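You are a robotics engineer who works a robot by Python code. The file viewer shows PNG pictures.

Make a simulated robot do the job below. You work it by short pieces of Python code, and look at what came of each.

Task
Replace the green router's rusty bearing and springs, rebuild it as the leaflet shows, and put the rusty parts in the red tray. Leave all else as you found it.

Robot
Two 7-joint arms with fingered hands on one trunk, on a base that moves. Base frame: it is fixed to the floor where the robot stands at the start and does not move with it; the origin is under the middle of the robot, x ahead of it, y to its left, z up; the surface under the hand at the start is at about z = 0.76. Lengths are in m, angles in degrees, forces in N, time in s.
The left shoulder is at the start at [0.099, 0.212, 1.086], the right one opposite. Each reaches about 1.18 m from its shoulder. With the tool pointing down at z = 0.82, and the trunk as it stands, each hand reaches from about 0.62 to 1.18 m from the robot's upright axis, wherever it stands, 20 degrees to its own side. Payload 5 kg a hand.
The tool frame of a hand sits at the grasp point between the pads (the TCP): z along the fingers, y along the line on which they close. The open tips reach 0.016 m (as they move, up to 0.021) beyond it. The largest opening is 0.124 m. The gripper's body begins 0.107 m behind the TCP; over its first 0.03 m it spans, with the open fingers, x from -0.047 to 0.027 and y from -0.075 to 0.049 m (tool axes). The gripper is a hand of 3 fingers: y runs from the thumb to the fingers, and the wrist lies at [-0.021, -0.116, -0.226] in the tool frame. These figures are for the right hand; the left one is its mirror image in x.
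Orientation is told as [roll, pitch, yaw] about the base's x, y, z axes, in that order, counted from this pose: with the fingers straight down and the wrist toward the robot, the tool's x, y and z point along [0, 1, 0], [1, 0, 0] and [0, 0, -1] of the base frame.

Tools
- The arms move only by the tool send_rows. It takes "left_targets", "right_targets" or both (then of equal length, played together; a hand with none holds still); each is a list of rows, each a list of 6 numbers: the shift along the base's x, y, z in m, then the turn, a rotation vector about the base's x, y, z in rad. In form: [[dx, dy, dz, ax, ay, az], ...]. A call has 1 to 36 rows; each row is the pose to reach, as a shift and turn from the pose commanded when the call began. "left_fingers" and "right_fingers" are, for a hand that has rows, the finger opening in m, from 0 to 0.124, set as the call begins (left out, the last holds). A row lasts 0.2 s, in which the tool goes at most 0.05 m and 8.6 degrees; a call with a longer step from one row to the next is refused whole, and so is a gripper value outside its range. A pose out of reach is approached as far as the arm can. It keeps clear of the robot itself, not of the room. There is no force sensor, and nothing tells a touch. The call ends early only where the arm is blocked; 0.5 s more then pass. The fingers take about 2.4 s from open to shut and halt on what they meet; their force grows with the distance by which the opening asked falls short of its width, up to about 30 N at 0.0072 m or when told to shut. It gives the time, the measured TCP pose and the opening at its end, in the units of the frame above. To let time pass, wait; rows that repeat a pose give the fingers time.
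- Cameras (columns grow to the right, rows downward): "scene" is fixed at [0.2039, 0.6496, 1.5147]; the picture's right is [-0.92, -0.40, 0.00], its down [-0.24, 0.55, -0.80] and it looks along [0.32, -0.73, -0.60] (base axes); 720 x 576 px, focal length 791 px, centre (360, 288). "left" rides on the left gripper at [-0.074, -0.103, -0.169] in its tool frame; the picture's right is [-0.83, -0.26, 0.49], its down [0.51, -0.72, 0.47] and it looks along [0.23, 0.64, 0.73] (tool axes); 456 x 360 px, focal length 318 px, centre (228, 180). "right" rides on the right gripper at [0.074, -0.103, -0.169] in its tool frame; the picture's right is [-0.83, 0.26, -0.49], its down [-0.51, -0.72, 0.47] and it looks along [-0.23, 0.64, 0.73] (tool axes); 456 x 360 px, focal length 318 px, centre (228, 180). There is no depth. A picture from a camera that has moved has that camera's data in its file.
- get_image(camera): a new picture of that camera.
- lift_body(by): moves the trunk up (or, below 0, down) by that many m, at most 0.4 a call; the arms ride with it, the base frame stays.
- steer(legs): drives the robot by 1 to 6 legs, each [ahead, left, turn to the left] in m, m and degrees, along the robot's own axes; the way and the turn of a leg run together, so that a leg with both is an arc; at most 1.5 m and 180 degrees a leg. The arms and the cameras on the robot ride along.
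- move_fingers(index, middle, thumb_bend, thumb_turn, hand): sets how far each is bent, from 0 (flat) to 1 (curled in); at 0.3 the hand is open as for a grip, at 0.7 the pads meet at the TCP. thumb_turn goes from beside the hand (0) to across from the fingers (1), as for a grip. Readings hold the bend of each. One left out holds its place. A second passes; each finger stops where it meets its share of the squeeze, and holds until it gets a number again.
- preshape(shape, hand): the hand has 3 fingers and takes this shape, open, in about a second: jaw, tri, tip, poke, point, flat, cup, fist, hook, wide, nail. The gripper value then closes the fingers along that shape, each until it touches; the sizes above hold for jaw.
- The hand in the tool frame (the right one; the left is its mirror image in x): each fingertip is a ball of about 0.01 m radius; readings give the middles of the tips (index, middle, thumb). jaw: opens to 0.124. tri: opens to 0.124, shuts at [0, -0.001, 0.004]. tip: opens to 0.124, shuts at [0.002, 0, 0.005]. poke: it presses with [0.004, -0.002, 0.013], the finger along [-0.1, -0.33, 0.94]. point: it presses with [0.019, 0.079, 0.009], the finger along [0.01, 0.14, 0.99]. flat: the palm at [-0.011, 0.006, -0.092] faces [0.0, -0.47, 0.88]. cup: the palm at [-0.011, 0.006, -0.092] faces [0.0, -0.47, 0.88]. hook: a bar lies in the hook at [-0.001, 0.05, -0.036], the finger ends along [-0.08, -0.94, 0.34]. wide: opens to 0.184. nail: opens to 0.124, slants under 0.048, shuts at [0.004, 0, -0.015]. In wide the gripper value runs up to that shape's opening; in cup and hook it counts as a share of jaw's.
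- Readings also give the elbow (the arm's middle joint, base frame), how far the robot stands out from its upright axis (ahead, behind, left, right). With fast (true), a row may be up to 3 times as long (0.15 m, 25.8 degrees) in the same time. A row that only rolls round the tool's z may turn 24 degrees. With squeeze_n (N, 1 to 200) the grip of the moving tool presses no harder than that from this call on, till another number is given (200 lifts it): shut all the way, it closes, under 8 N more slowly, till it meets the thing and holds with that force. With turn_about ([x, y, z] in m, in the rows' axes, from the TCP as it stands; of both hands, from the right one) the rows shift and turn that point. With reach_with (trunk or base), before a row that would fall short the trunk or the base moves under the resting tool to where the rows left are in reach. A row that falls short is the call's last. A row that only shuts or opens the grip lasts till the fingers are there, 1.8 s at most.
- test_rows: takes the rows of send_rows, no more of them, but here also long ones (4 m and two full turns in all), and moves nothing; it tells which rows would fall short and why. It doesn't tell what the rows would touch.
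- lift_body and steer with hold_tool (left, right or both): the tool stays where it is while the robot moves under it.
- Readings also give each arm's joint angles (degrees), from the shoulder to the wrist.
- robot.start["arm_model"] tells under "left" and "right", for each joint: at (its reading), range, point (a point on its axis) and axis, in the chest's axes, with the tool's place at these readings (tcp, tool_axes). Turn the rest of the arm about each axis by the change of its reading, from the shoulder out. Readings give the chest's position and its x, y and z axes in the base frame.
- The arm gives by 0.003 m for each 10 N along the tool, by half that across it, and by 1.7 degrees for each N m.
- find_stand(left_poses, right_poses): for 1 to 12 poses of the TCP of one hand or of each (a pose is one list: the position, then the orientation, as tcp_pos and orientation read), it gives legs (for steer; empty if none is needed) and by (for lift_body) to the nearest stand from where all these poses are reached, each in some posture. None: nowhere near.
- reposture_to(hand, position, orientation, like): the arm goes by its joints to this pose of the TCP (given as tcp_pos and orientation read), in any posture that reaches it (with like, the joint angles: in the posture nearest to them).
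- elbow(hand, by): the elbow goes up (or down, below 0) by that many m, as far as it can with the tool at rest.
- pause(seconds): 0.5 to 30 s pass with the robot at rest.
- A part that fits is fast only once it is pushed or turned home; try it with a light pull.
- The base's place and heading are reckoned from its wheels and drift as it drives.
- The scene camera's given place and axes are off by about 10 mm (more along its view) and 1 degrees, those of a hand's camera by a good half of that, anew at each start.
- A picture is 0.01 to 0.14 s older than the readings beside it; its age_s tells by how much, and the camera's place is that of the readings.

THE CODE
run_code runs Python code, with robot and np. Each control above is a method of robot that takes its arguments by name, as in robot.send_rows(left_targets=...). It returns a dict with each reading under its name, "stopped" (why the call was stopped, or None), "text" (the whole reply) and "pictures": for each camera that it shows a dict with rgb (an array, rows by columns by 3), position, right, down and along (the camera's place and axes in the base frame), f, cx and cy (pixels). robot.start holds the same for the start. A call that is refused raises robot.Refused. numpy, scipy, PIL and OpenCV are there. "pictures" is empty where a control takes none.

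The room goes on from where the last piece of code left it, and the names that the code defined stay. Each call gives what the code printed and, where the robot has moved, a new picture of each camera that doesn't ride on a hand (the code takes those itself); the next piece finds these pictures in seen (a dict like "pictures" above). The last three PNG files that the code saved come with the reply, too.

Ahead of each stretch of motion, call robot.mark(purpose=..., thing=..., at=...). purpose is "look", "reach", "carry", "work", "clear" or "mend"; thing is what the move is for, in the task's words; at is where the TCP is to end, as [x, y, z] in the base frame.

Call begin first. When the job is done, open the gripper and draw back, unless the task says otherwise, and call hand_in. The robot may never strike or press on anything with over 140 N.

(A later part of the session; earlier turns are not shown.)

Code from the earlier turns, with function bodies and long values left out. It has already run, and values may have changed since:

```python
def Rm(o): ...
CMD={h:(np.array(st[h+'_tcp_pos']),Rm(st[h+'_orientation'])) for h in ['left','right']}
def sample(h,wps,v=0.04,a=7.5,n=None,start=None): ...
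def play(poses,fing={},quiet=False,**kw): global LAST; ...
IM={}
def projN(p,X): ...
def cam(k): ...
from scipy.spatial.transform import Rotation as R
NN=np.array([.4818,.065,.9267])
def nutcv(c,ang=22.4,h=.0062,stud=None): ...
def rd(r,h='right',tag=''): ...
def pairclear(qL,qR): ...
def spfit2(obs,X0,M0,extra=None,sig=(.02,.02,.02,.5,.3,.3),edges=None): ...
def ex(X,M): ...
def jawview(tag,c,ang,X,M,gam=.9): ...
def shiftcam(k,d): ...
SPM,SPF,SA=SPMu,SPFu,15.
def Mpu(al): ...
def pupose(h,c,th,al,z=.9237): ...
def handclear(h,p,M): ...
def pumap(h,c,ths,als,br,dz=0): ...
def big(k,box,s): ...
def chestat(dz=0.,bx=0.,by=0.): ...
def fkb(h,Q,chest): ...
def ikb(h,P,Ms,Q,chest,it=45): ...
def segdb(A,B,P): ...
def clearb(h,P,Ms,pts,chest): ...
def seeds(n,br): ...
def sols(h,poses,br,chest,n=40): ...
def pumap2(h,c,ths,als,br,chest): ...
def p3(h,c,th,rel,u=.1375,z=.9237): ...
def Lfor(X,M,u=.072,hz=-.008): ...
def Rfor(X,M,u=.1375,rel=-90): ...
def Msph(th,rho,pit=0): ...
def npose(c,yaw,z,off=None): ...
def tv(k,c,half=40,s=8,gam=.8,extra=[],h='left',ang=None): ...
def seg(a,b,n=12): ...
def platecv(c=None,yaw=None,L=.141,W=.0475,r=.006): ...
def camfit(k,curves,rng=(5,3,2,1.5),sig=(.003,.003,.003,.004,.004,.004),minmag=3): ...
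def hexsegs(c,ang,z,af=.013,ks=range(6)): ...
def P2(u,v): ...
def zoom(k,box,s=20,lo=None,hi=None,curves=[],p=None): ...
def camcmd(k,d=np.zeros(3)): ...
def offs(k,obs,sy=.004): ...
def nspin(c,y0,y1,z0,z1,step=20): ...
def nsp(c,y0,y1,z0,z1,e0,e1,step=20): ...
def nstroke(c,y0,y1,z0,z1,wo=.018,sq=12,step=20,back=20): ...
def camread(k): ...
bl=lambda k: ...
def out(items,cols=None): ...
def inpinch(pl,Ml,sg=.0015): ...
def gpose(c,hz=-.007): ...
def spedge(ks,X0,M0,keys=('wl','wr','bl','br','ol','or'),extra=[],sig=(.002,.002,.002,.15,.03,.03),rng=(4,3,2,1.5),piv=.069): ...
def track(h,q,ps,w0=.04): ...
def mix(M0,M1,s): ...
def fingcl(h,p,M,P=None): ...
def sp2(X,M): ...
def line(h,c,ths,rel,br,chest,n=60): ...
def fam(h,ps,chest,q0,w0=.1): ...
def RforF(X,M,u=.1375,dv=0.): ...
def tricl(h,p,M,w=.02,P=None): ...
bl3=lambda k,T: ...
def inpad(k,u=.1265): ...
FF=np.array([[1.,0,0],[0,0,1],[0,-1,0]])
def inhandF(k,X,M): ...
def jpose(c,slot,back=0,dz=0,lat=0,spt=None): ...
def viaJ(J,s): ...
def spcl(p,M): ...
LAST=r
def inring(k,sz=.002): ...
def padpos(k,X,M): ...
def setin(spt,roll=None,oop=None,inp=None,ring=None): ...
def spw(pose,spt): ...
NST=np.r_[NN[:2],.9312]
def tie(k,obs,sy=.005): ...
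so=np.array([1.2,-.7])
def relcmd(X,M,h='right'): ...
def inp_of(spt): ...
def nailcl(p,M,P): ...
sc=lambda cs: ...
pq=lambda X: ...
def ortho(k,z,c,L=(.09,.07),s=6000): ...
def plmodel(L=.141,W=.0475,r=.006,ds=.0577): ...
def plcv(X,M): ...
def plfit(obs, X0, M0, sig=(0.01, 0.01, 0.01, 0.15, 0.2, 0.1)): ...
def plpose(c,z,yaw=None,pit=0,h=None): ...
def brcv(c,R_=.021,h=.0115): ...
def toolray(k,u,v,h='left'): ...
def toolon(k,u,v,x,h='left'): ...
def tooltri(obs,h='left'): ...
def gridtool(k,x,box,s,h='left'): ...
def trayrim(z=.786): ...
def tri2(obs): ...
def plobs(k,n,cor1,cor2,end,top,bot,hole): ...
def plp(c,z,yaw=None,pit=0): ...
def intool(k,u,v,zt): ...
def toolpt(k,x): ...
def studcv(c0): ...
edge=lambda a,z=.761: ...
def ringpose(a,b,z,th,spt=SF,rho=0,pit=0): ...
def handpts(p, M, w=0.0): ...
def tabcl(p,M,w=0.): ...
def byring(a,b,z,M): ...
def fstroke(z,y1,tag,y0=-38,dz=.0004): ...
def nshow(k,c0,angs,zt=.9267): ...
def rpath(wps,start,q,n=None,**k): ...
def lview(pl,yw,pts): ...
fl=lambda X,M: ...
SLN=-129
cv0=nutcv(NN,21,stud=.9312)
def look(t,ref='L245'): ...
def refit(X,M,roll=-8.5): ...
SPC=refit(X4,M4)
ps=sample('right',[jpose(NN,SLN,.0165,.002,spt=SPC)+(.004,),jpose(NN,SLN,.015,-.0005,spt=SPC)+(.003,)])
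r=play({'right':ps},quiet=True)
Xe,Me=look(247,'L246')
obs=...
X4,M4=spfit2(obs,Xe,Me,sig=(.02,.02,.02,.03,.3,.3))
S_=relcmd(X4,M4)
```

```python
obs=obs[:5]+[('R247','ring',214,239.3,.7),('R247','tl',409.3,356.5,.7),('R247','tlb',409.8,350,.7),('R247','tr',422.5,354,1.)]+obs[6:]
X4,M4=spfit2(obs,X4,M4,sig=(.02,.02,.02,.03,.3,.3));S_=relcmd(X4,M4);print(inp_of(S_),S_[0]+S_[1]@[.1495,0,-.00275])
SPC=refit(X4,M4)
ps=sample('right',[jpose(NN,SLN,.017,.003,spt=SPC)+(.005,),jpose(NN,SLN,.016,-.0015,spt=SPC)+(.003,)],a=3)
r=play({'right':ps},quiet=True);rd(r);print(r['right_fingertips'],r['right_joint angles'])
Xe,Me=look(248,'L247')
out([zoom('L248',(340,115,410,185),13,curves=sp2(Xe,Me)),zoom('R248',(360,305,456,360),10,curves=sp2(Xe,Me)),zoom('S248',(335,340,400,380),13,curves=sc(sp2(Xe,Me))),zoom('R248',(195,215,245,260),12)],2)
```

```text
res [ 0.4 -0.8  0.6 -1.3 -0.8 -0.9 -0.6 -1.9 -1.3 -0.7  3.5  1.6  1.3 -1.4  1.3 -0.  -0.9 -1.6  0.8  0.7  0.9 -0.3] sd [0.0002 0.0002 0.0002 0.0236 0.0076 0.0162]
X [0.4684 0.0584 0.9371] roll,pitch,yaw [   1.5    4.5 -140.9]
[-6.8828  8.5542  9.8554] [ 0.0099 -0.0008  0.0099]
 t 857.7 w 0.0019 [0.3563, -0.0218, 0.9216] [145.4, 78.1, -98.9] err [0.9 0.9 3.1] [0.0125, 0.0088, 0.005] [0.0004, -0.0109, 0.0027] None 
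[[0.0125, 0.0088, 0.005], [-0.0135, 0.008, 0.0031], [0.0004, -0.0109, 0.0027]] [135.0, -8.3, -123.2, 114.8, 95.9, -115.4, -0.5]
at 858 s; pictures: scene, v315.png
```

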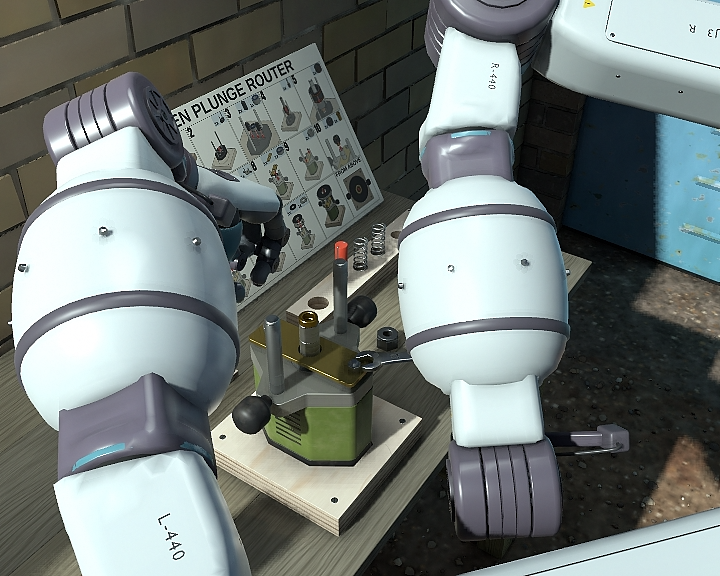

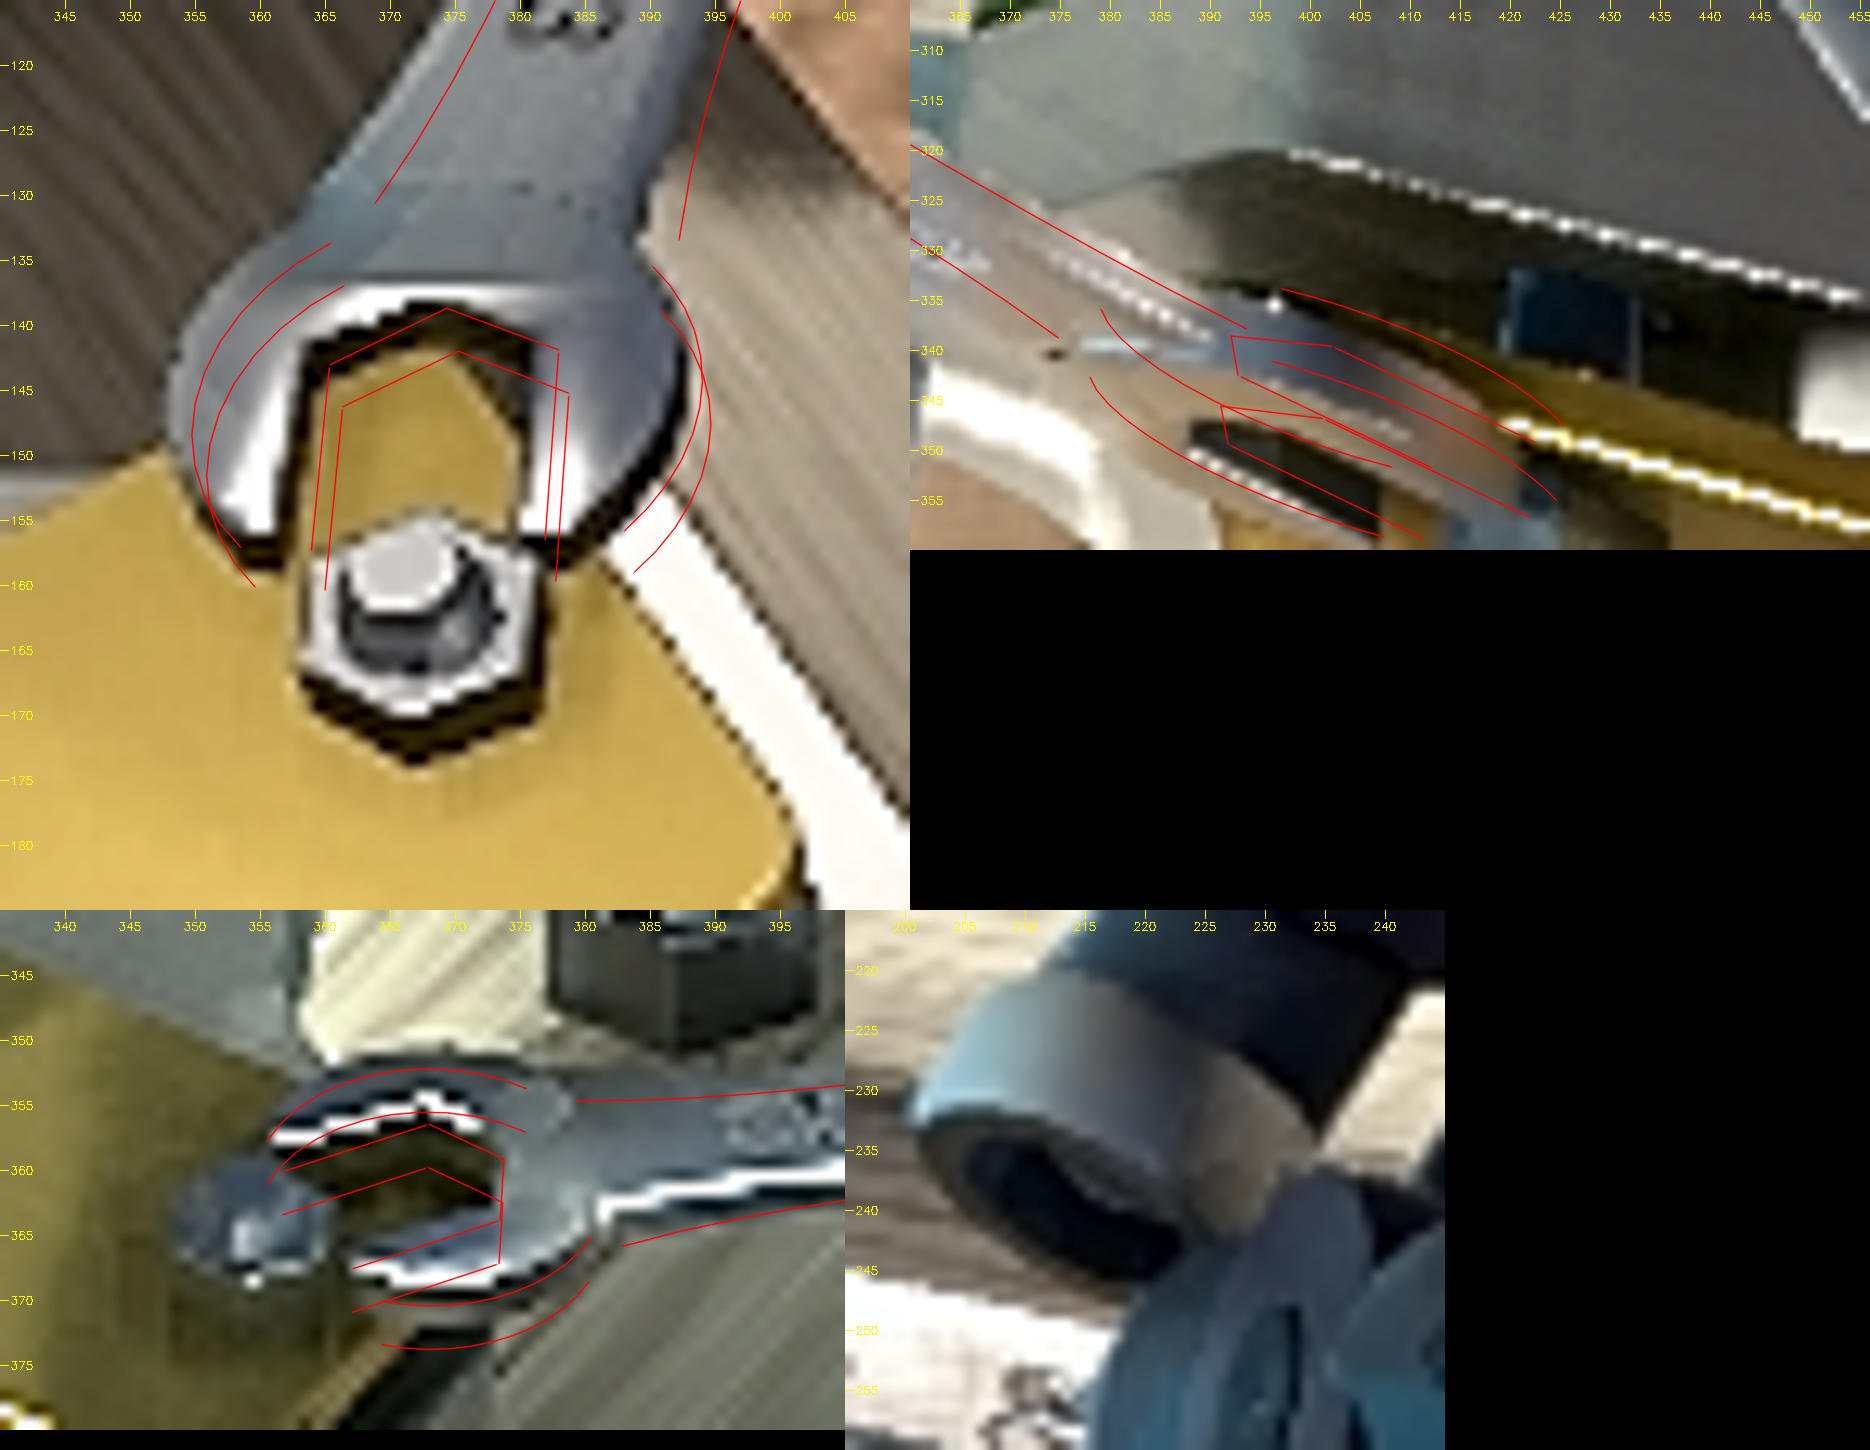

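```python
ps=[jpose(NN,SLN,b,dz,lat,spt=SPC) for b,dz,lat in((.0165,-.0005,-.0017),(.014,-.0005,-.0017),(.010,-.001,-.0015),(.005,-.001,-.0012),(0.,-.001,-.001))]
r=play({'right':ps},quiet=True);rd(r);print(r['right_fingertips'])
Xe,Me=look(249,'L247')
out([zoom('L249',(340,115,410,185),13,curves=sp2(Xe,Me)),zoom('R249',(360,305,456,360),10,curves=sp2(Xe,Me)),zoom('S249',(335,340,400,380),13,curves=sc(sp2(Xe,Me))),zoom('R249',(195,215,245,260),12)],2)
```

```text
t 859.0 w 0.0023 [0.3648, -0.0081, 0.923] [145.1, 78.0, -99.3] err [0.1 1.5 4. ] [0.0109, 0.0082, 0.0053] [0.0004, -0.0109, 0.0027] None 
[[0.0109, 0.0082, 0.0053], [-0.0118, 0.0072, 0.003], [0.0004, -0.0109, 0.0027]]
at 859 s; pictures: scene, v316.png
```

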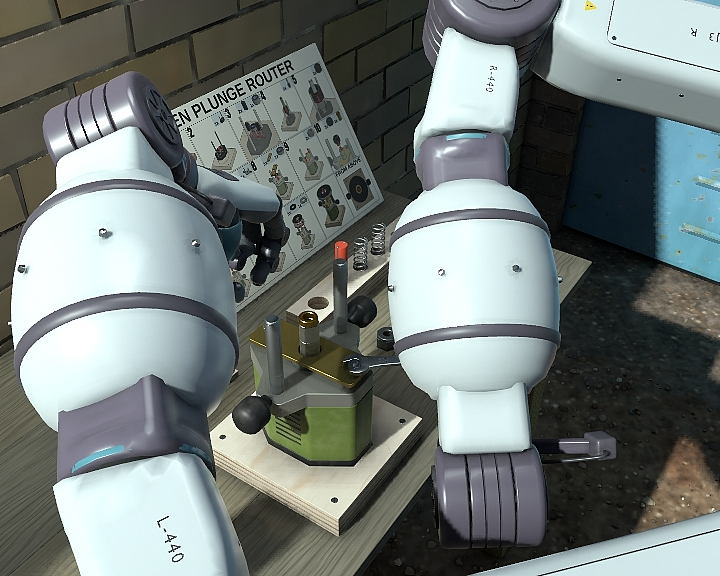

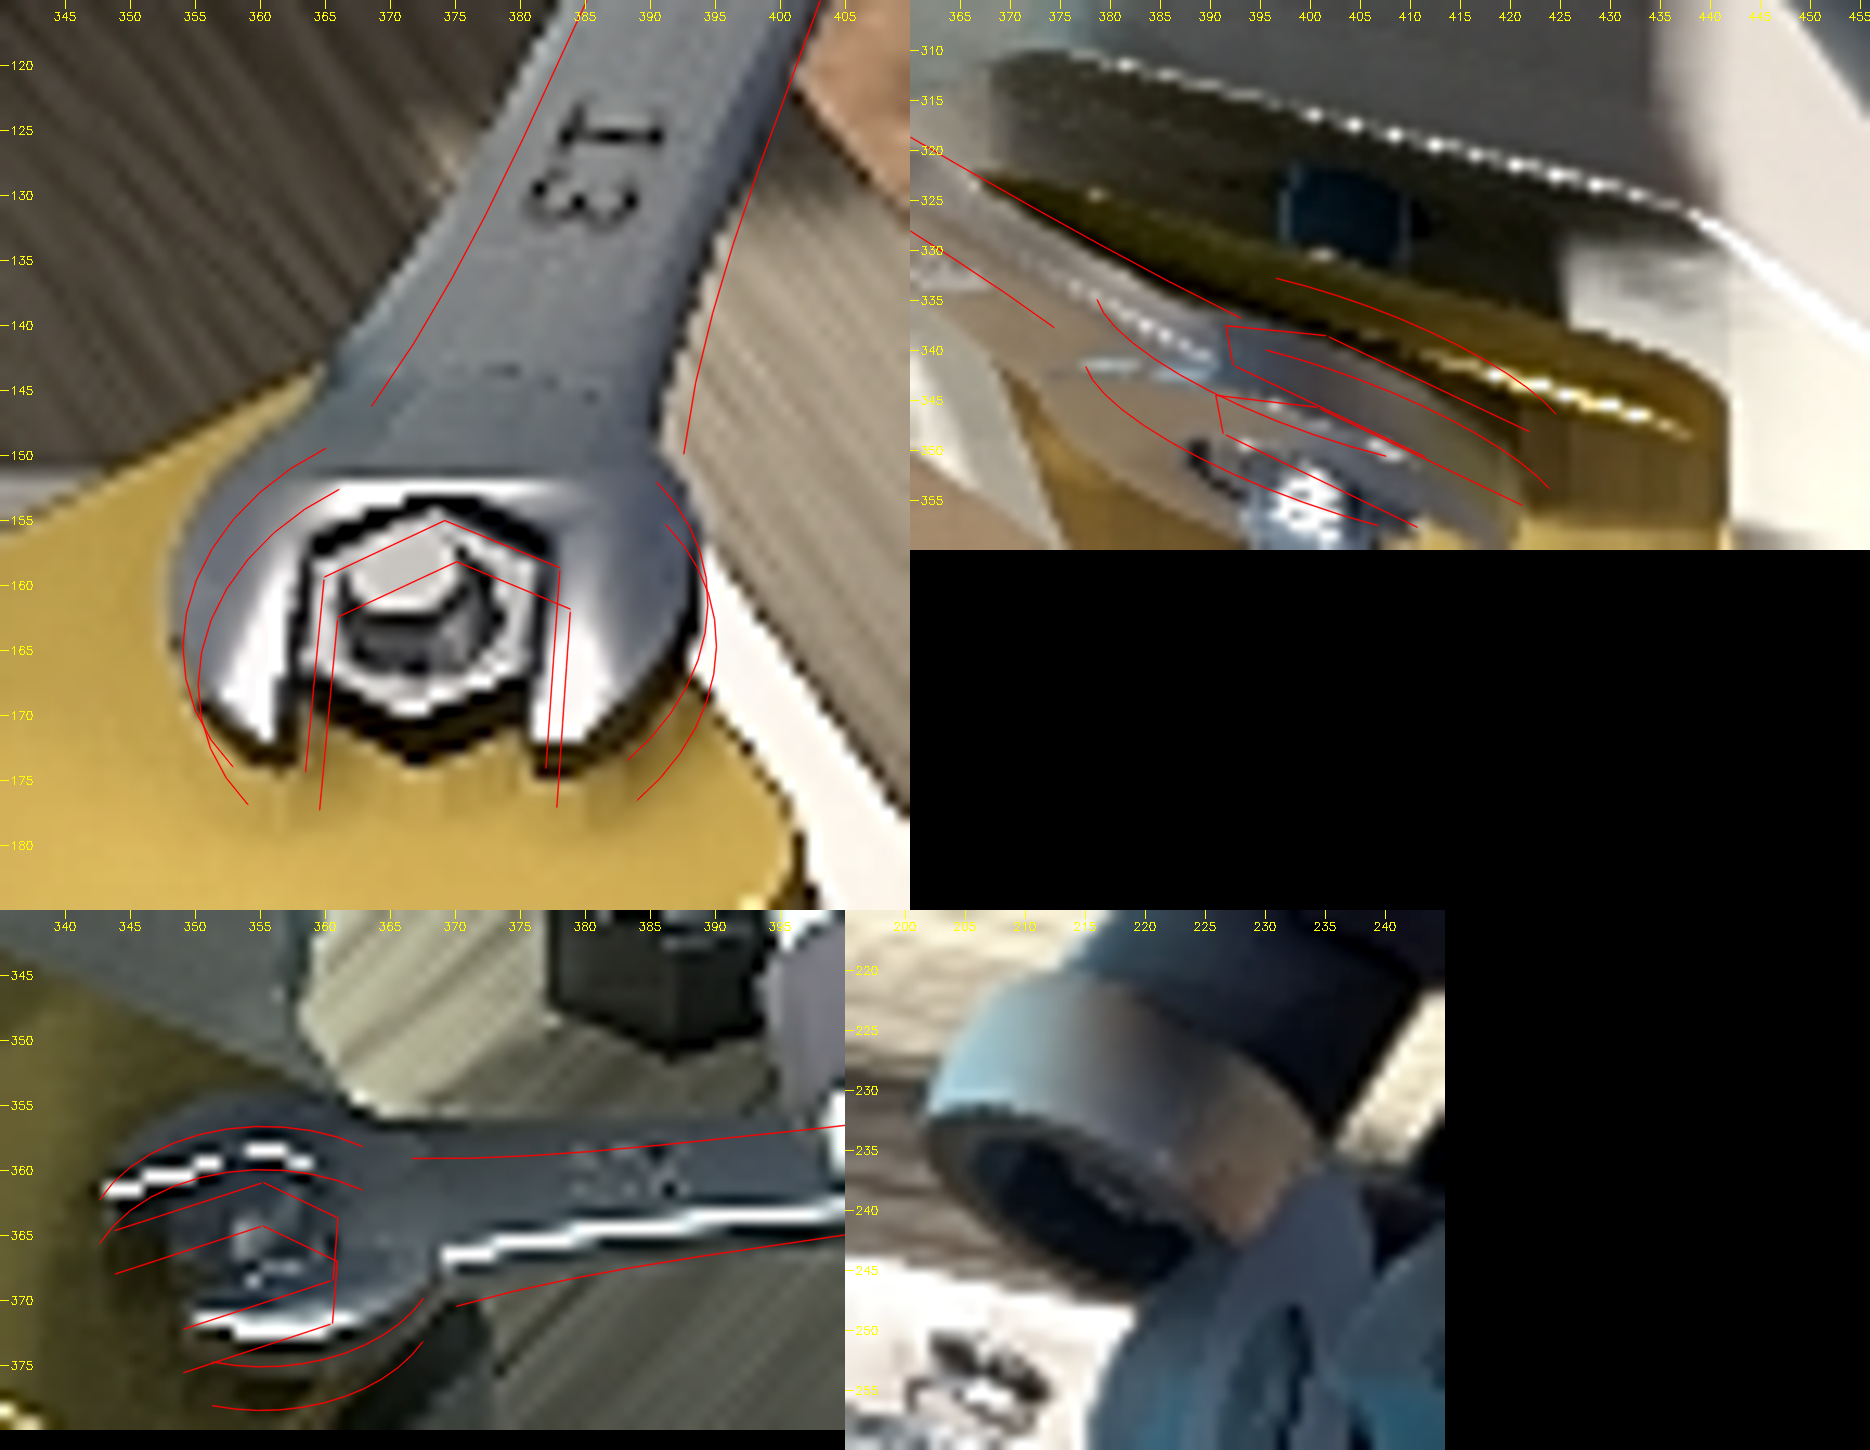

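```python
robot.mark(purpose='work',thing='near plate nut (tighten with the spanner)',at=[float(v) for v in jpose(NN,SLN-30,0,0,spt=SPC)[0]])
ps=[jpose(NN,SLN-a,-.001,-.002,-.0008,spt=SPC) for a in(1,4,8,12,15.5,18)]
r=play({'right':ps},quiet=True);rd(r);print(r['right_fingertips'],r['right_joint angles'])
Xe,Me=look(250,'L247')
def errv(r,Me): e=np.array(r['right_tcp_pos'])-CMD['right'][0];print('err in spanner frame mm',(Me.T@e*1e3).round(1),'rot',np.degrees(R.from_matrix(Rm(r['right_orientation'])@CMD['right'][1].T).as_rotvec()).round(2))
errv(r,Me)
out([zoom('L250',(345,115,420,185),13,curves=sp2(Xe,Me)),zoom('L250',(352,145,395,182),24,curves=nutcv(NN,8)[:1]),zoom('R250',(360,305,456,360),10,curves=sp2(Xe,Me)),zoom('R250',(195,215,245,260),12)],2)
```

```text
t 860.7 w 0.0011 [0.3476, 0.0296, 0.9226] [144.7, 77.9, -117.7] err [-0.7 -1.   4.6] [0.0109, 0.0082, 0.0053] [0.0004, -0.0109, 0.0027] None 
[[0.0109, 0.0082, 0.0053], [-0.0132, 0.0065, 0.0025], [0.0004, -0.0109, 0.0027]] [135.4, -12.6, -122.8, 100.8, 111.3, -114.9, 3.8]
err in spanner frame mm [1.  0.7 4.6] rot [-0.03  0.08  0.09]
at 861 s; pictures: scene, v317.png
```

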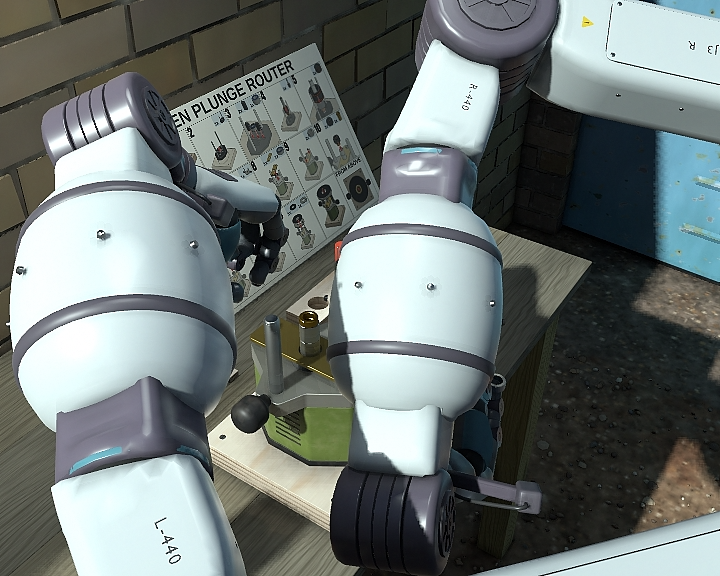

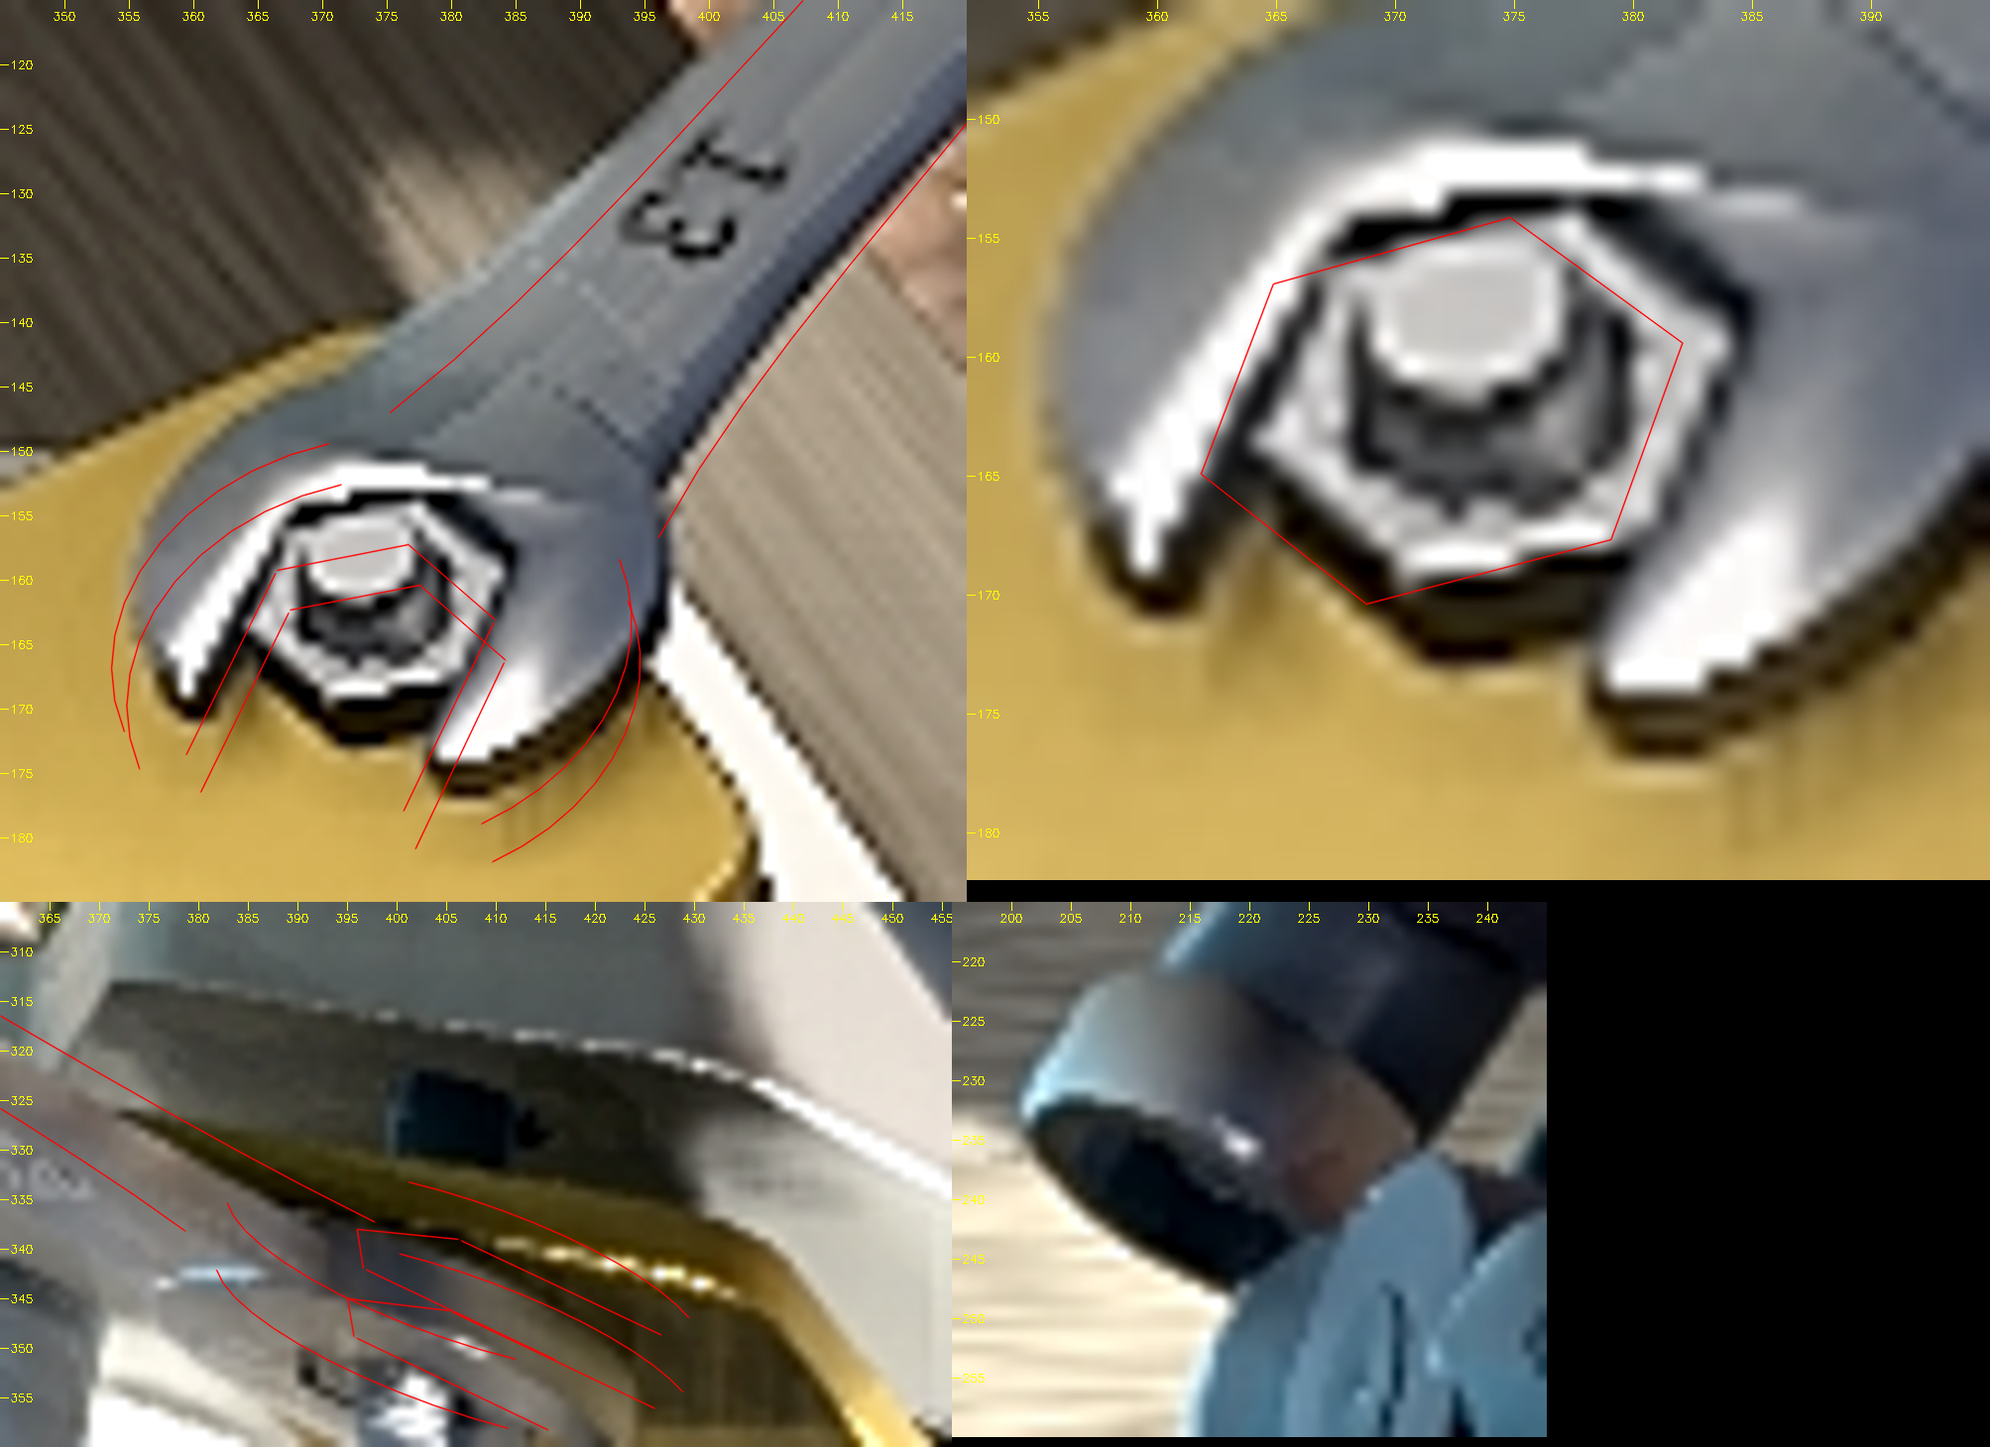

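```python
ps=[jpose(NN,SLN-a,-.001,-.002,-.0008,spt=SPC) for a in(20.5,23,25,27)]
r=play({'right':ps},quiet=True);rd(r);print(r['right_fingertips'],r['right_joint angles'])
Xe,Me=look(251,'L247');errv(r,Me)
tie('L251',[(NST,(373.5,158.2))])
out([zoom('L251',(345,115,420,185),13),zoom('L251',(352,145,395,182),24,curves=nutcv(NN,-1)[:1])]+[zoom(k,(225,305,335,440),4) for k in('S249','S250','S251')]+[zoom('R251',(195,215,245,260),12)],2)
```

```text
t 861.9 w 0.0012 [0.344, 0.0499, 0.9196] [144.8, 77.9, -126.6] err [-0.6 -2.   1.6] [0.0109, 0.0082, 0.0053] [0.0009, -0.0108, 0.0034] None 
[[0.0109, 0.0082, 0.0053], [-0.0132, 0.0065, 0.0025], [0.0009, -0.0108, 0.0034]] [134.5, -13.8, -123.4, 94.3, 117.7, -114.9, 6.2]
err in spanner frame mm [0.9 1.9 1.6] rot [-0.03  0.07  0.09]
L251 hand offset mm [ 2.7  1.2 -1.4] [ 0.14 -0.47 -0.15] res [-0.3  0.9]
at 862 s; pictures: scene, v318.png
```

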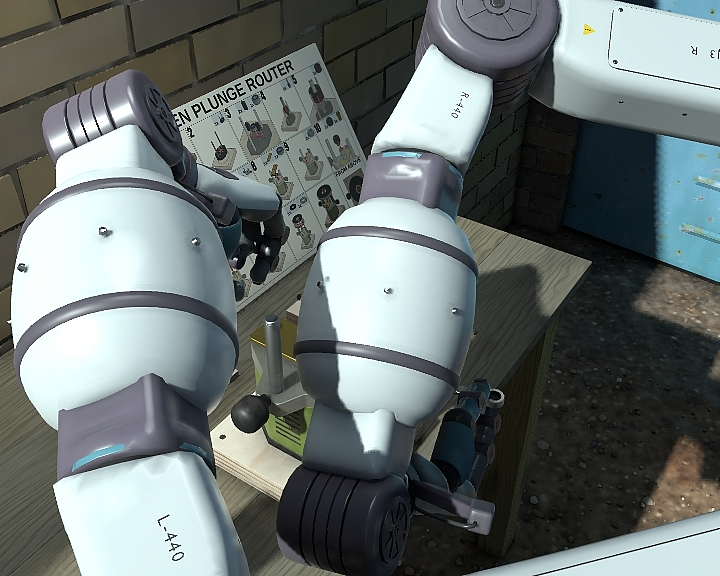

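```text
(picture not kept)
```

```python
ps=[jpose(NN,SLN-a,-.001,-.002,-.0008,spt=SPC) for a in(28.3,29.5)]
r=play({'right':ps},quiet=True);rd(r);print(r['right_fingertips'],r['right_joint angles'])
Xe,Me=look(252,'L251');errv(r,Me)
out([zoom(k,(352,145,395,182),20) for k in('L251','L252')]+[zoom(k,(225,305,335,440),4) for k in('S251','S252')]+[zoom(k,(195,215,245,260),9) for k in('R251','R252')],2)
```

```text
t 862.6 w 0.0007 [0.3444, 0.0575, 0.9213] [145.3, 77.9, -128.5] err [ 0.2 -0.4  3.3] [0.0109, 0.0082, 0.0053] [0.0002, -0.0106, 0.003] None 
[[0.0109, 0.0082, 0.0053], [-0.0128, 0.0069, 0.0042], [0.0002, -0.0106, 0.003]] [134.1, -13.9, -123.2, 92.7, 119.2, -115.3, 7.4]
err in spanner frame mm [-0.2  0.4  3.3] rot [-0.09 -0.01  0.2 ]
at 863 s; pictures: scene, v319.png
```

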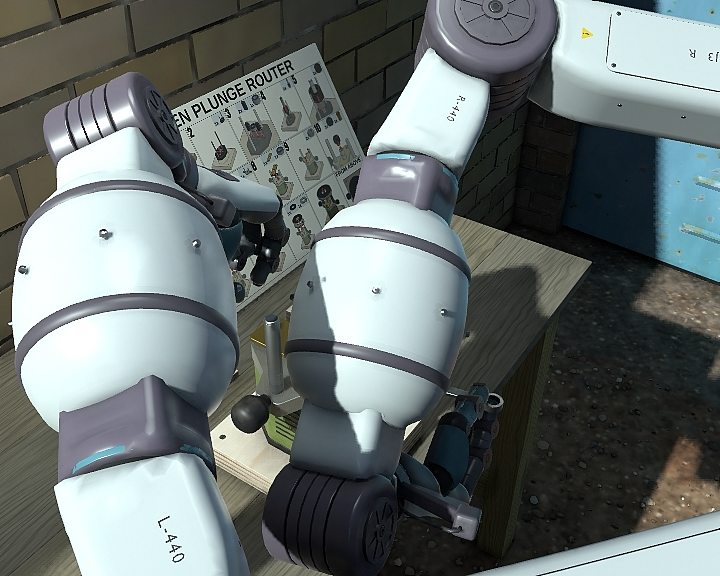

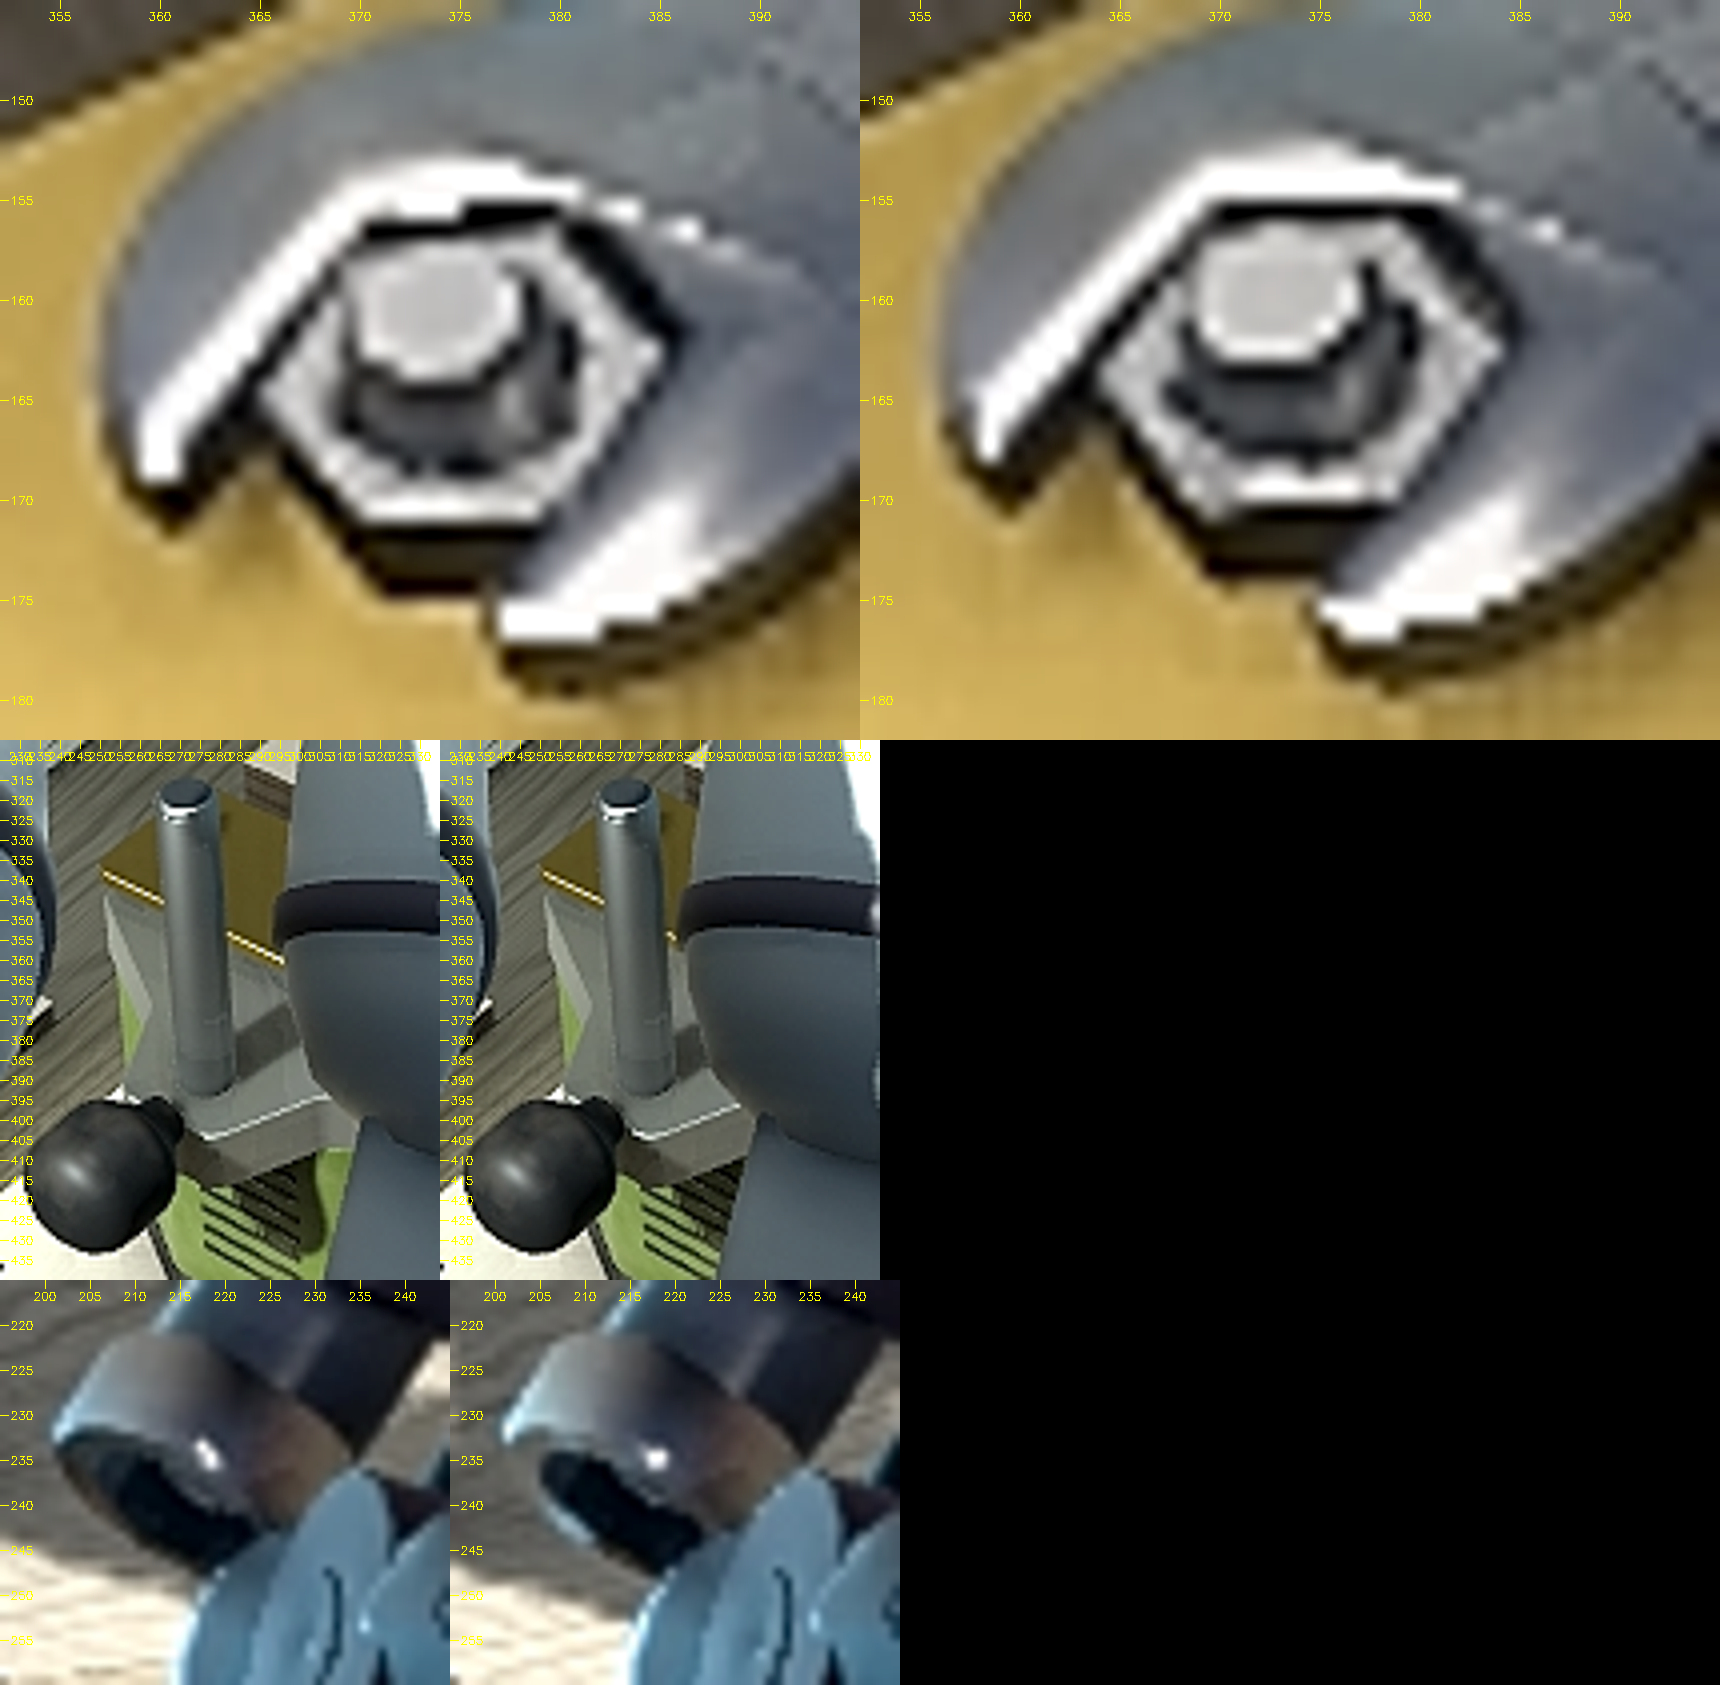

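```python
def ringpx(k,half=14):
    X,M=spw(IM[k]['rcmd'],SPC);Xr=X+M@SPF['ring'];u,v=projN(cam(k),Xr);return zoom(k,(int(u-half),int(v-half),int(u+half),int(v+half)),16,curves=[X+SPM['ring']@M.T])
IM['S251']['rcmd']=jpose(NN,SLN-27,-.001,-.002,-.0008,spt=SPC);IM['S252']['rcmd']=CMD['right'];IM['S250']['rcmd']=jpose(NN,SLN-18,-.001,-.002,-.0008,spt=SPC)
ps=[jpose(NN,SLN-a,-.001,-.002,-.0008,spt=SPC) for a in(31.2,33,34.5)]
qR=np.array(LAST['right_joint angles']);qL=np.array(LAST['left_joint angles']);print([round(pairclear(qL,q),3) for q,e in track('right',qR,ps)])
r=play({'right':ps},quiet=True);rd(r);print(r['right_fingertips'],r['right_joint angles'])
Xe,Me=look(253,'L251');errv(r,Me);IM['S253']['rcmd']=CMD['right']
out([zoom(k,(352,145,395,182),15) for k in('L251','L252','L253')]+[ringpx(k) for k in('S251','S252','S253')]+[zoom(k,(195,215,245,260),9) for k in('R251','R252','R253')],3)
```

```text
[np.float64(0.029), np.float64(0.025), np.float64(0.022)]
 t 863.7 w 0.0003 [0.3431, 0.0648, 0.9212] [145.4, 77.6, -133.3] err [-1.  -5.1  3.2] [0.0109, 0.0082, 0.0053] [0.0014, -0.0116, 0.0028] None 
[[0.0109, 0.0082, 0.0053], [-0.0128, 0.0069, 0.0042], [0.0014, -0.0116, 0.0028]] [133.9, -14.3, -123.9, 89.8, 122.8, -115.1, 8.6]
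err in spanner frame mm [1.1 5.1 3.2] rot [-0.32  0.19  0.3 ]
at 864 s; pictures: scene, v320.png
```

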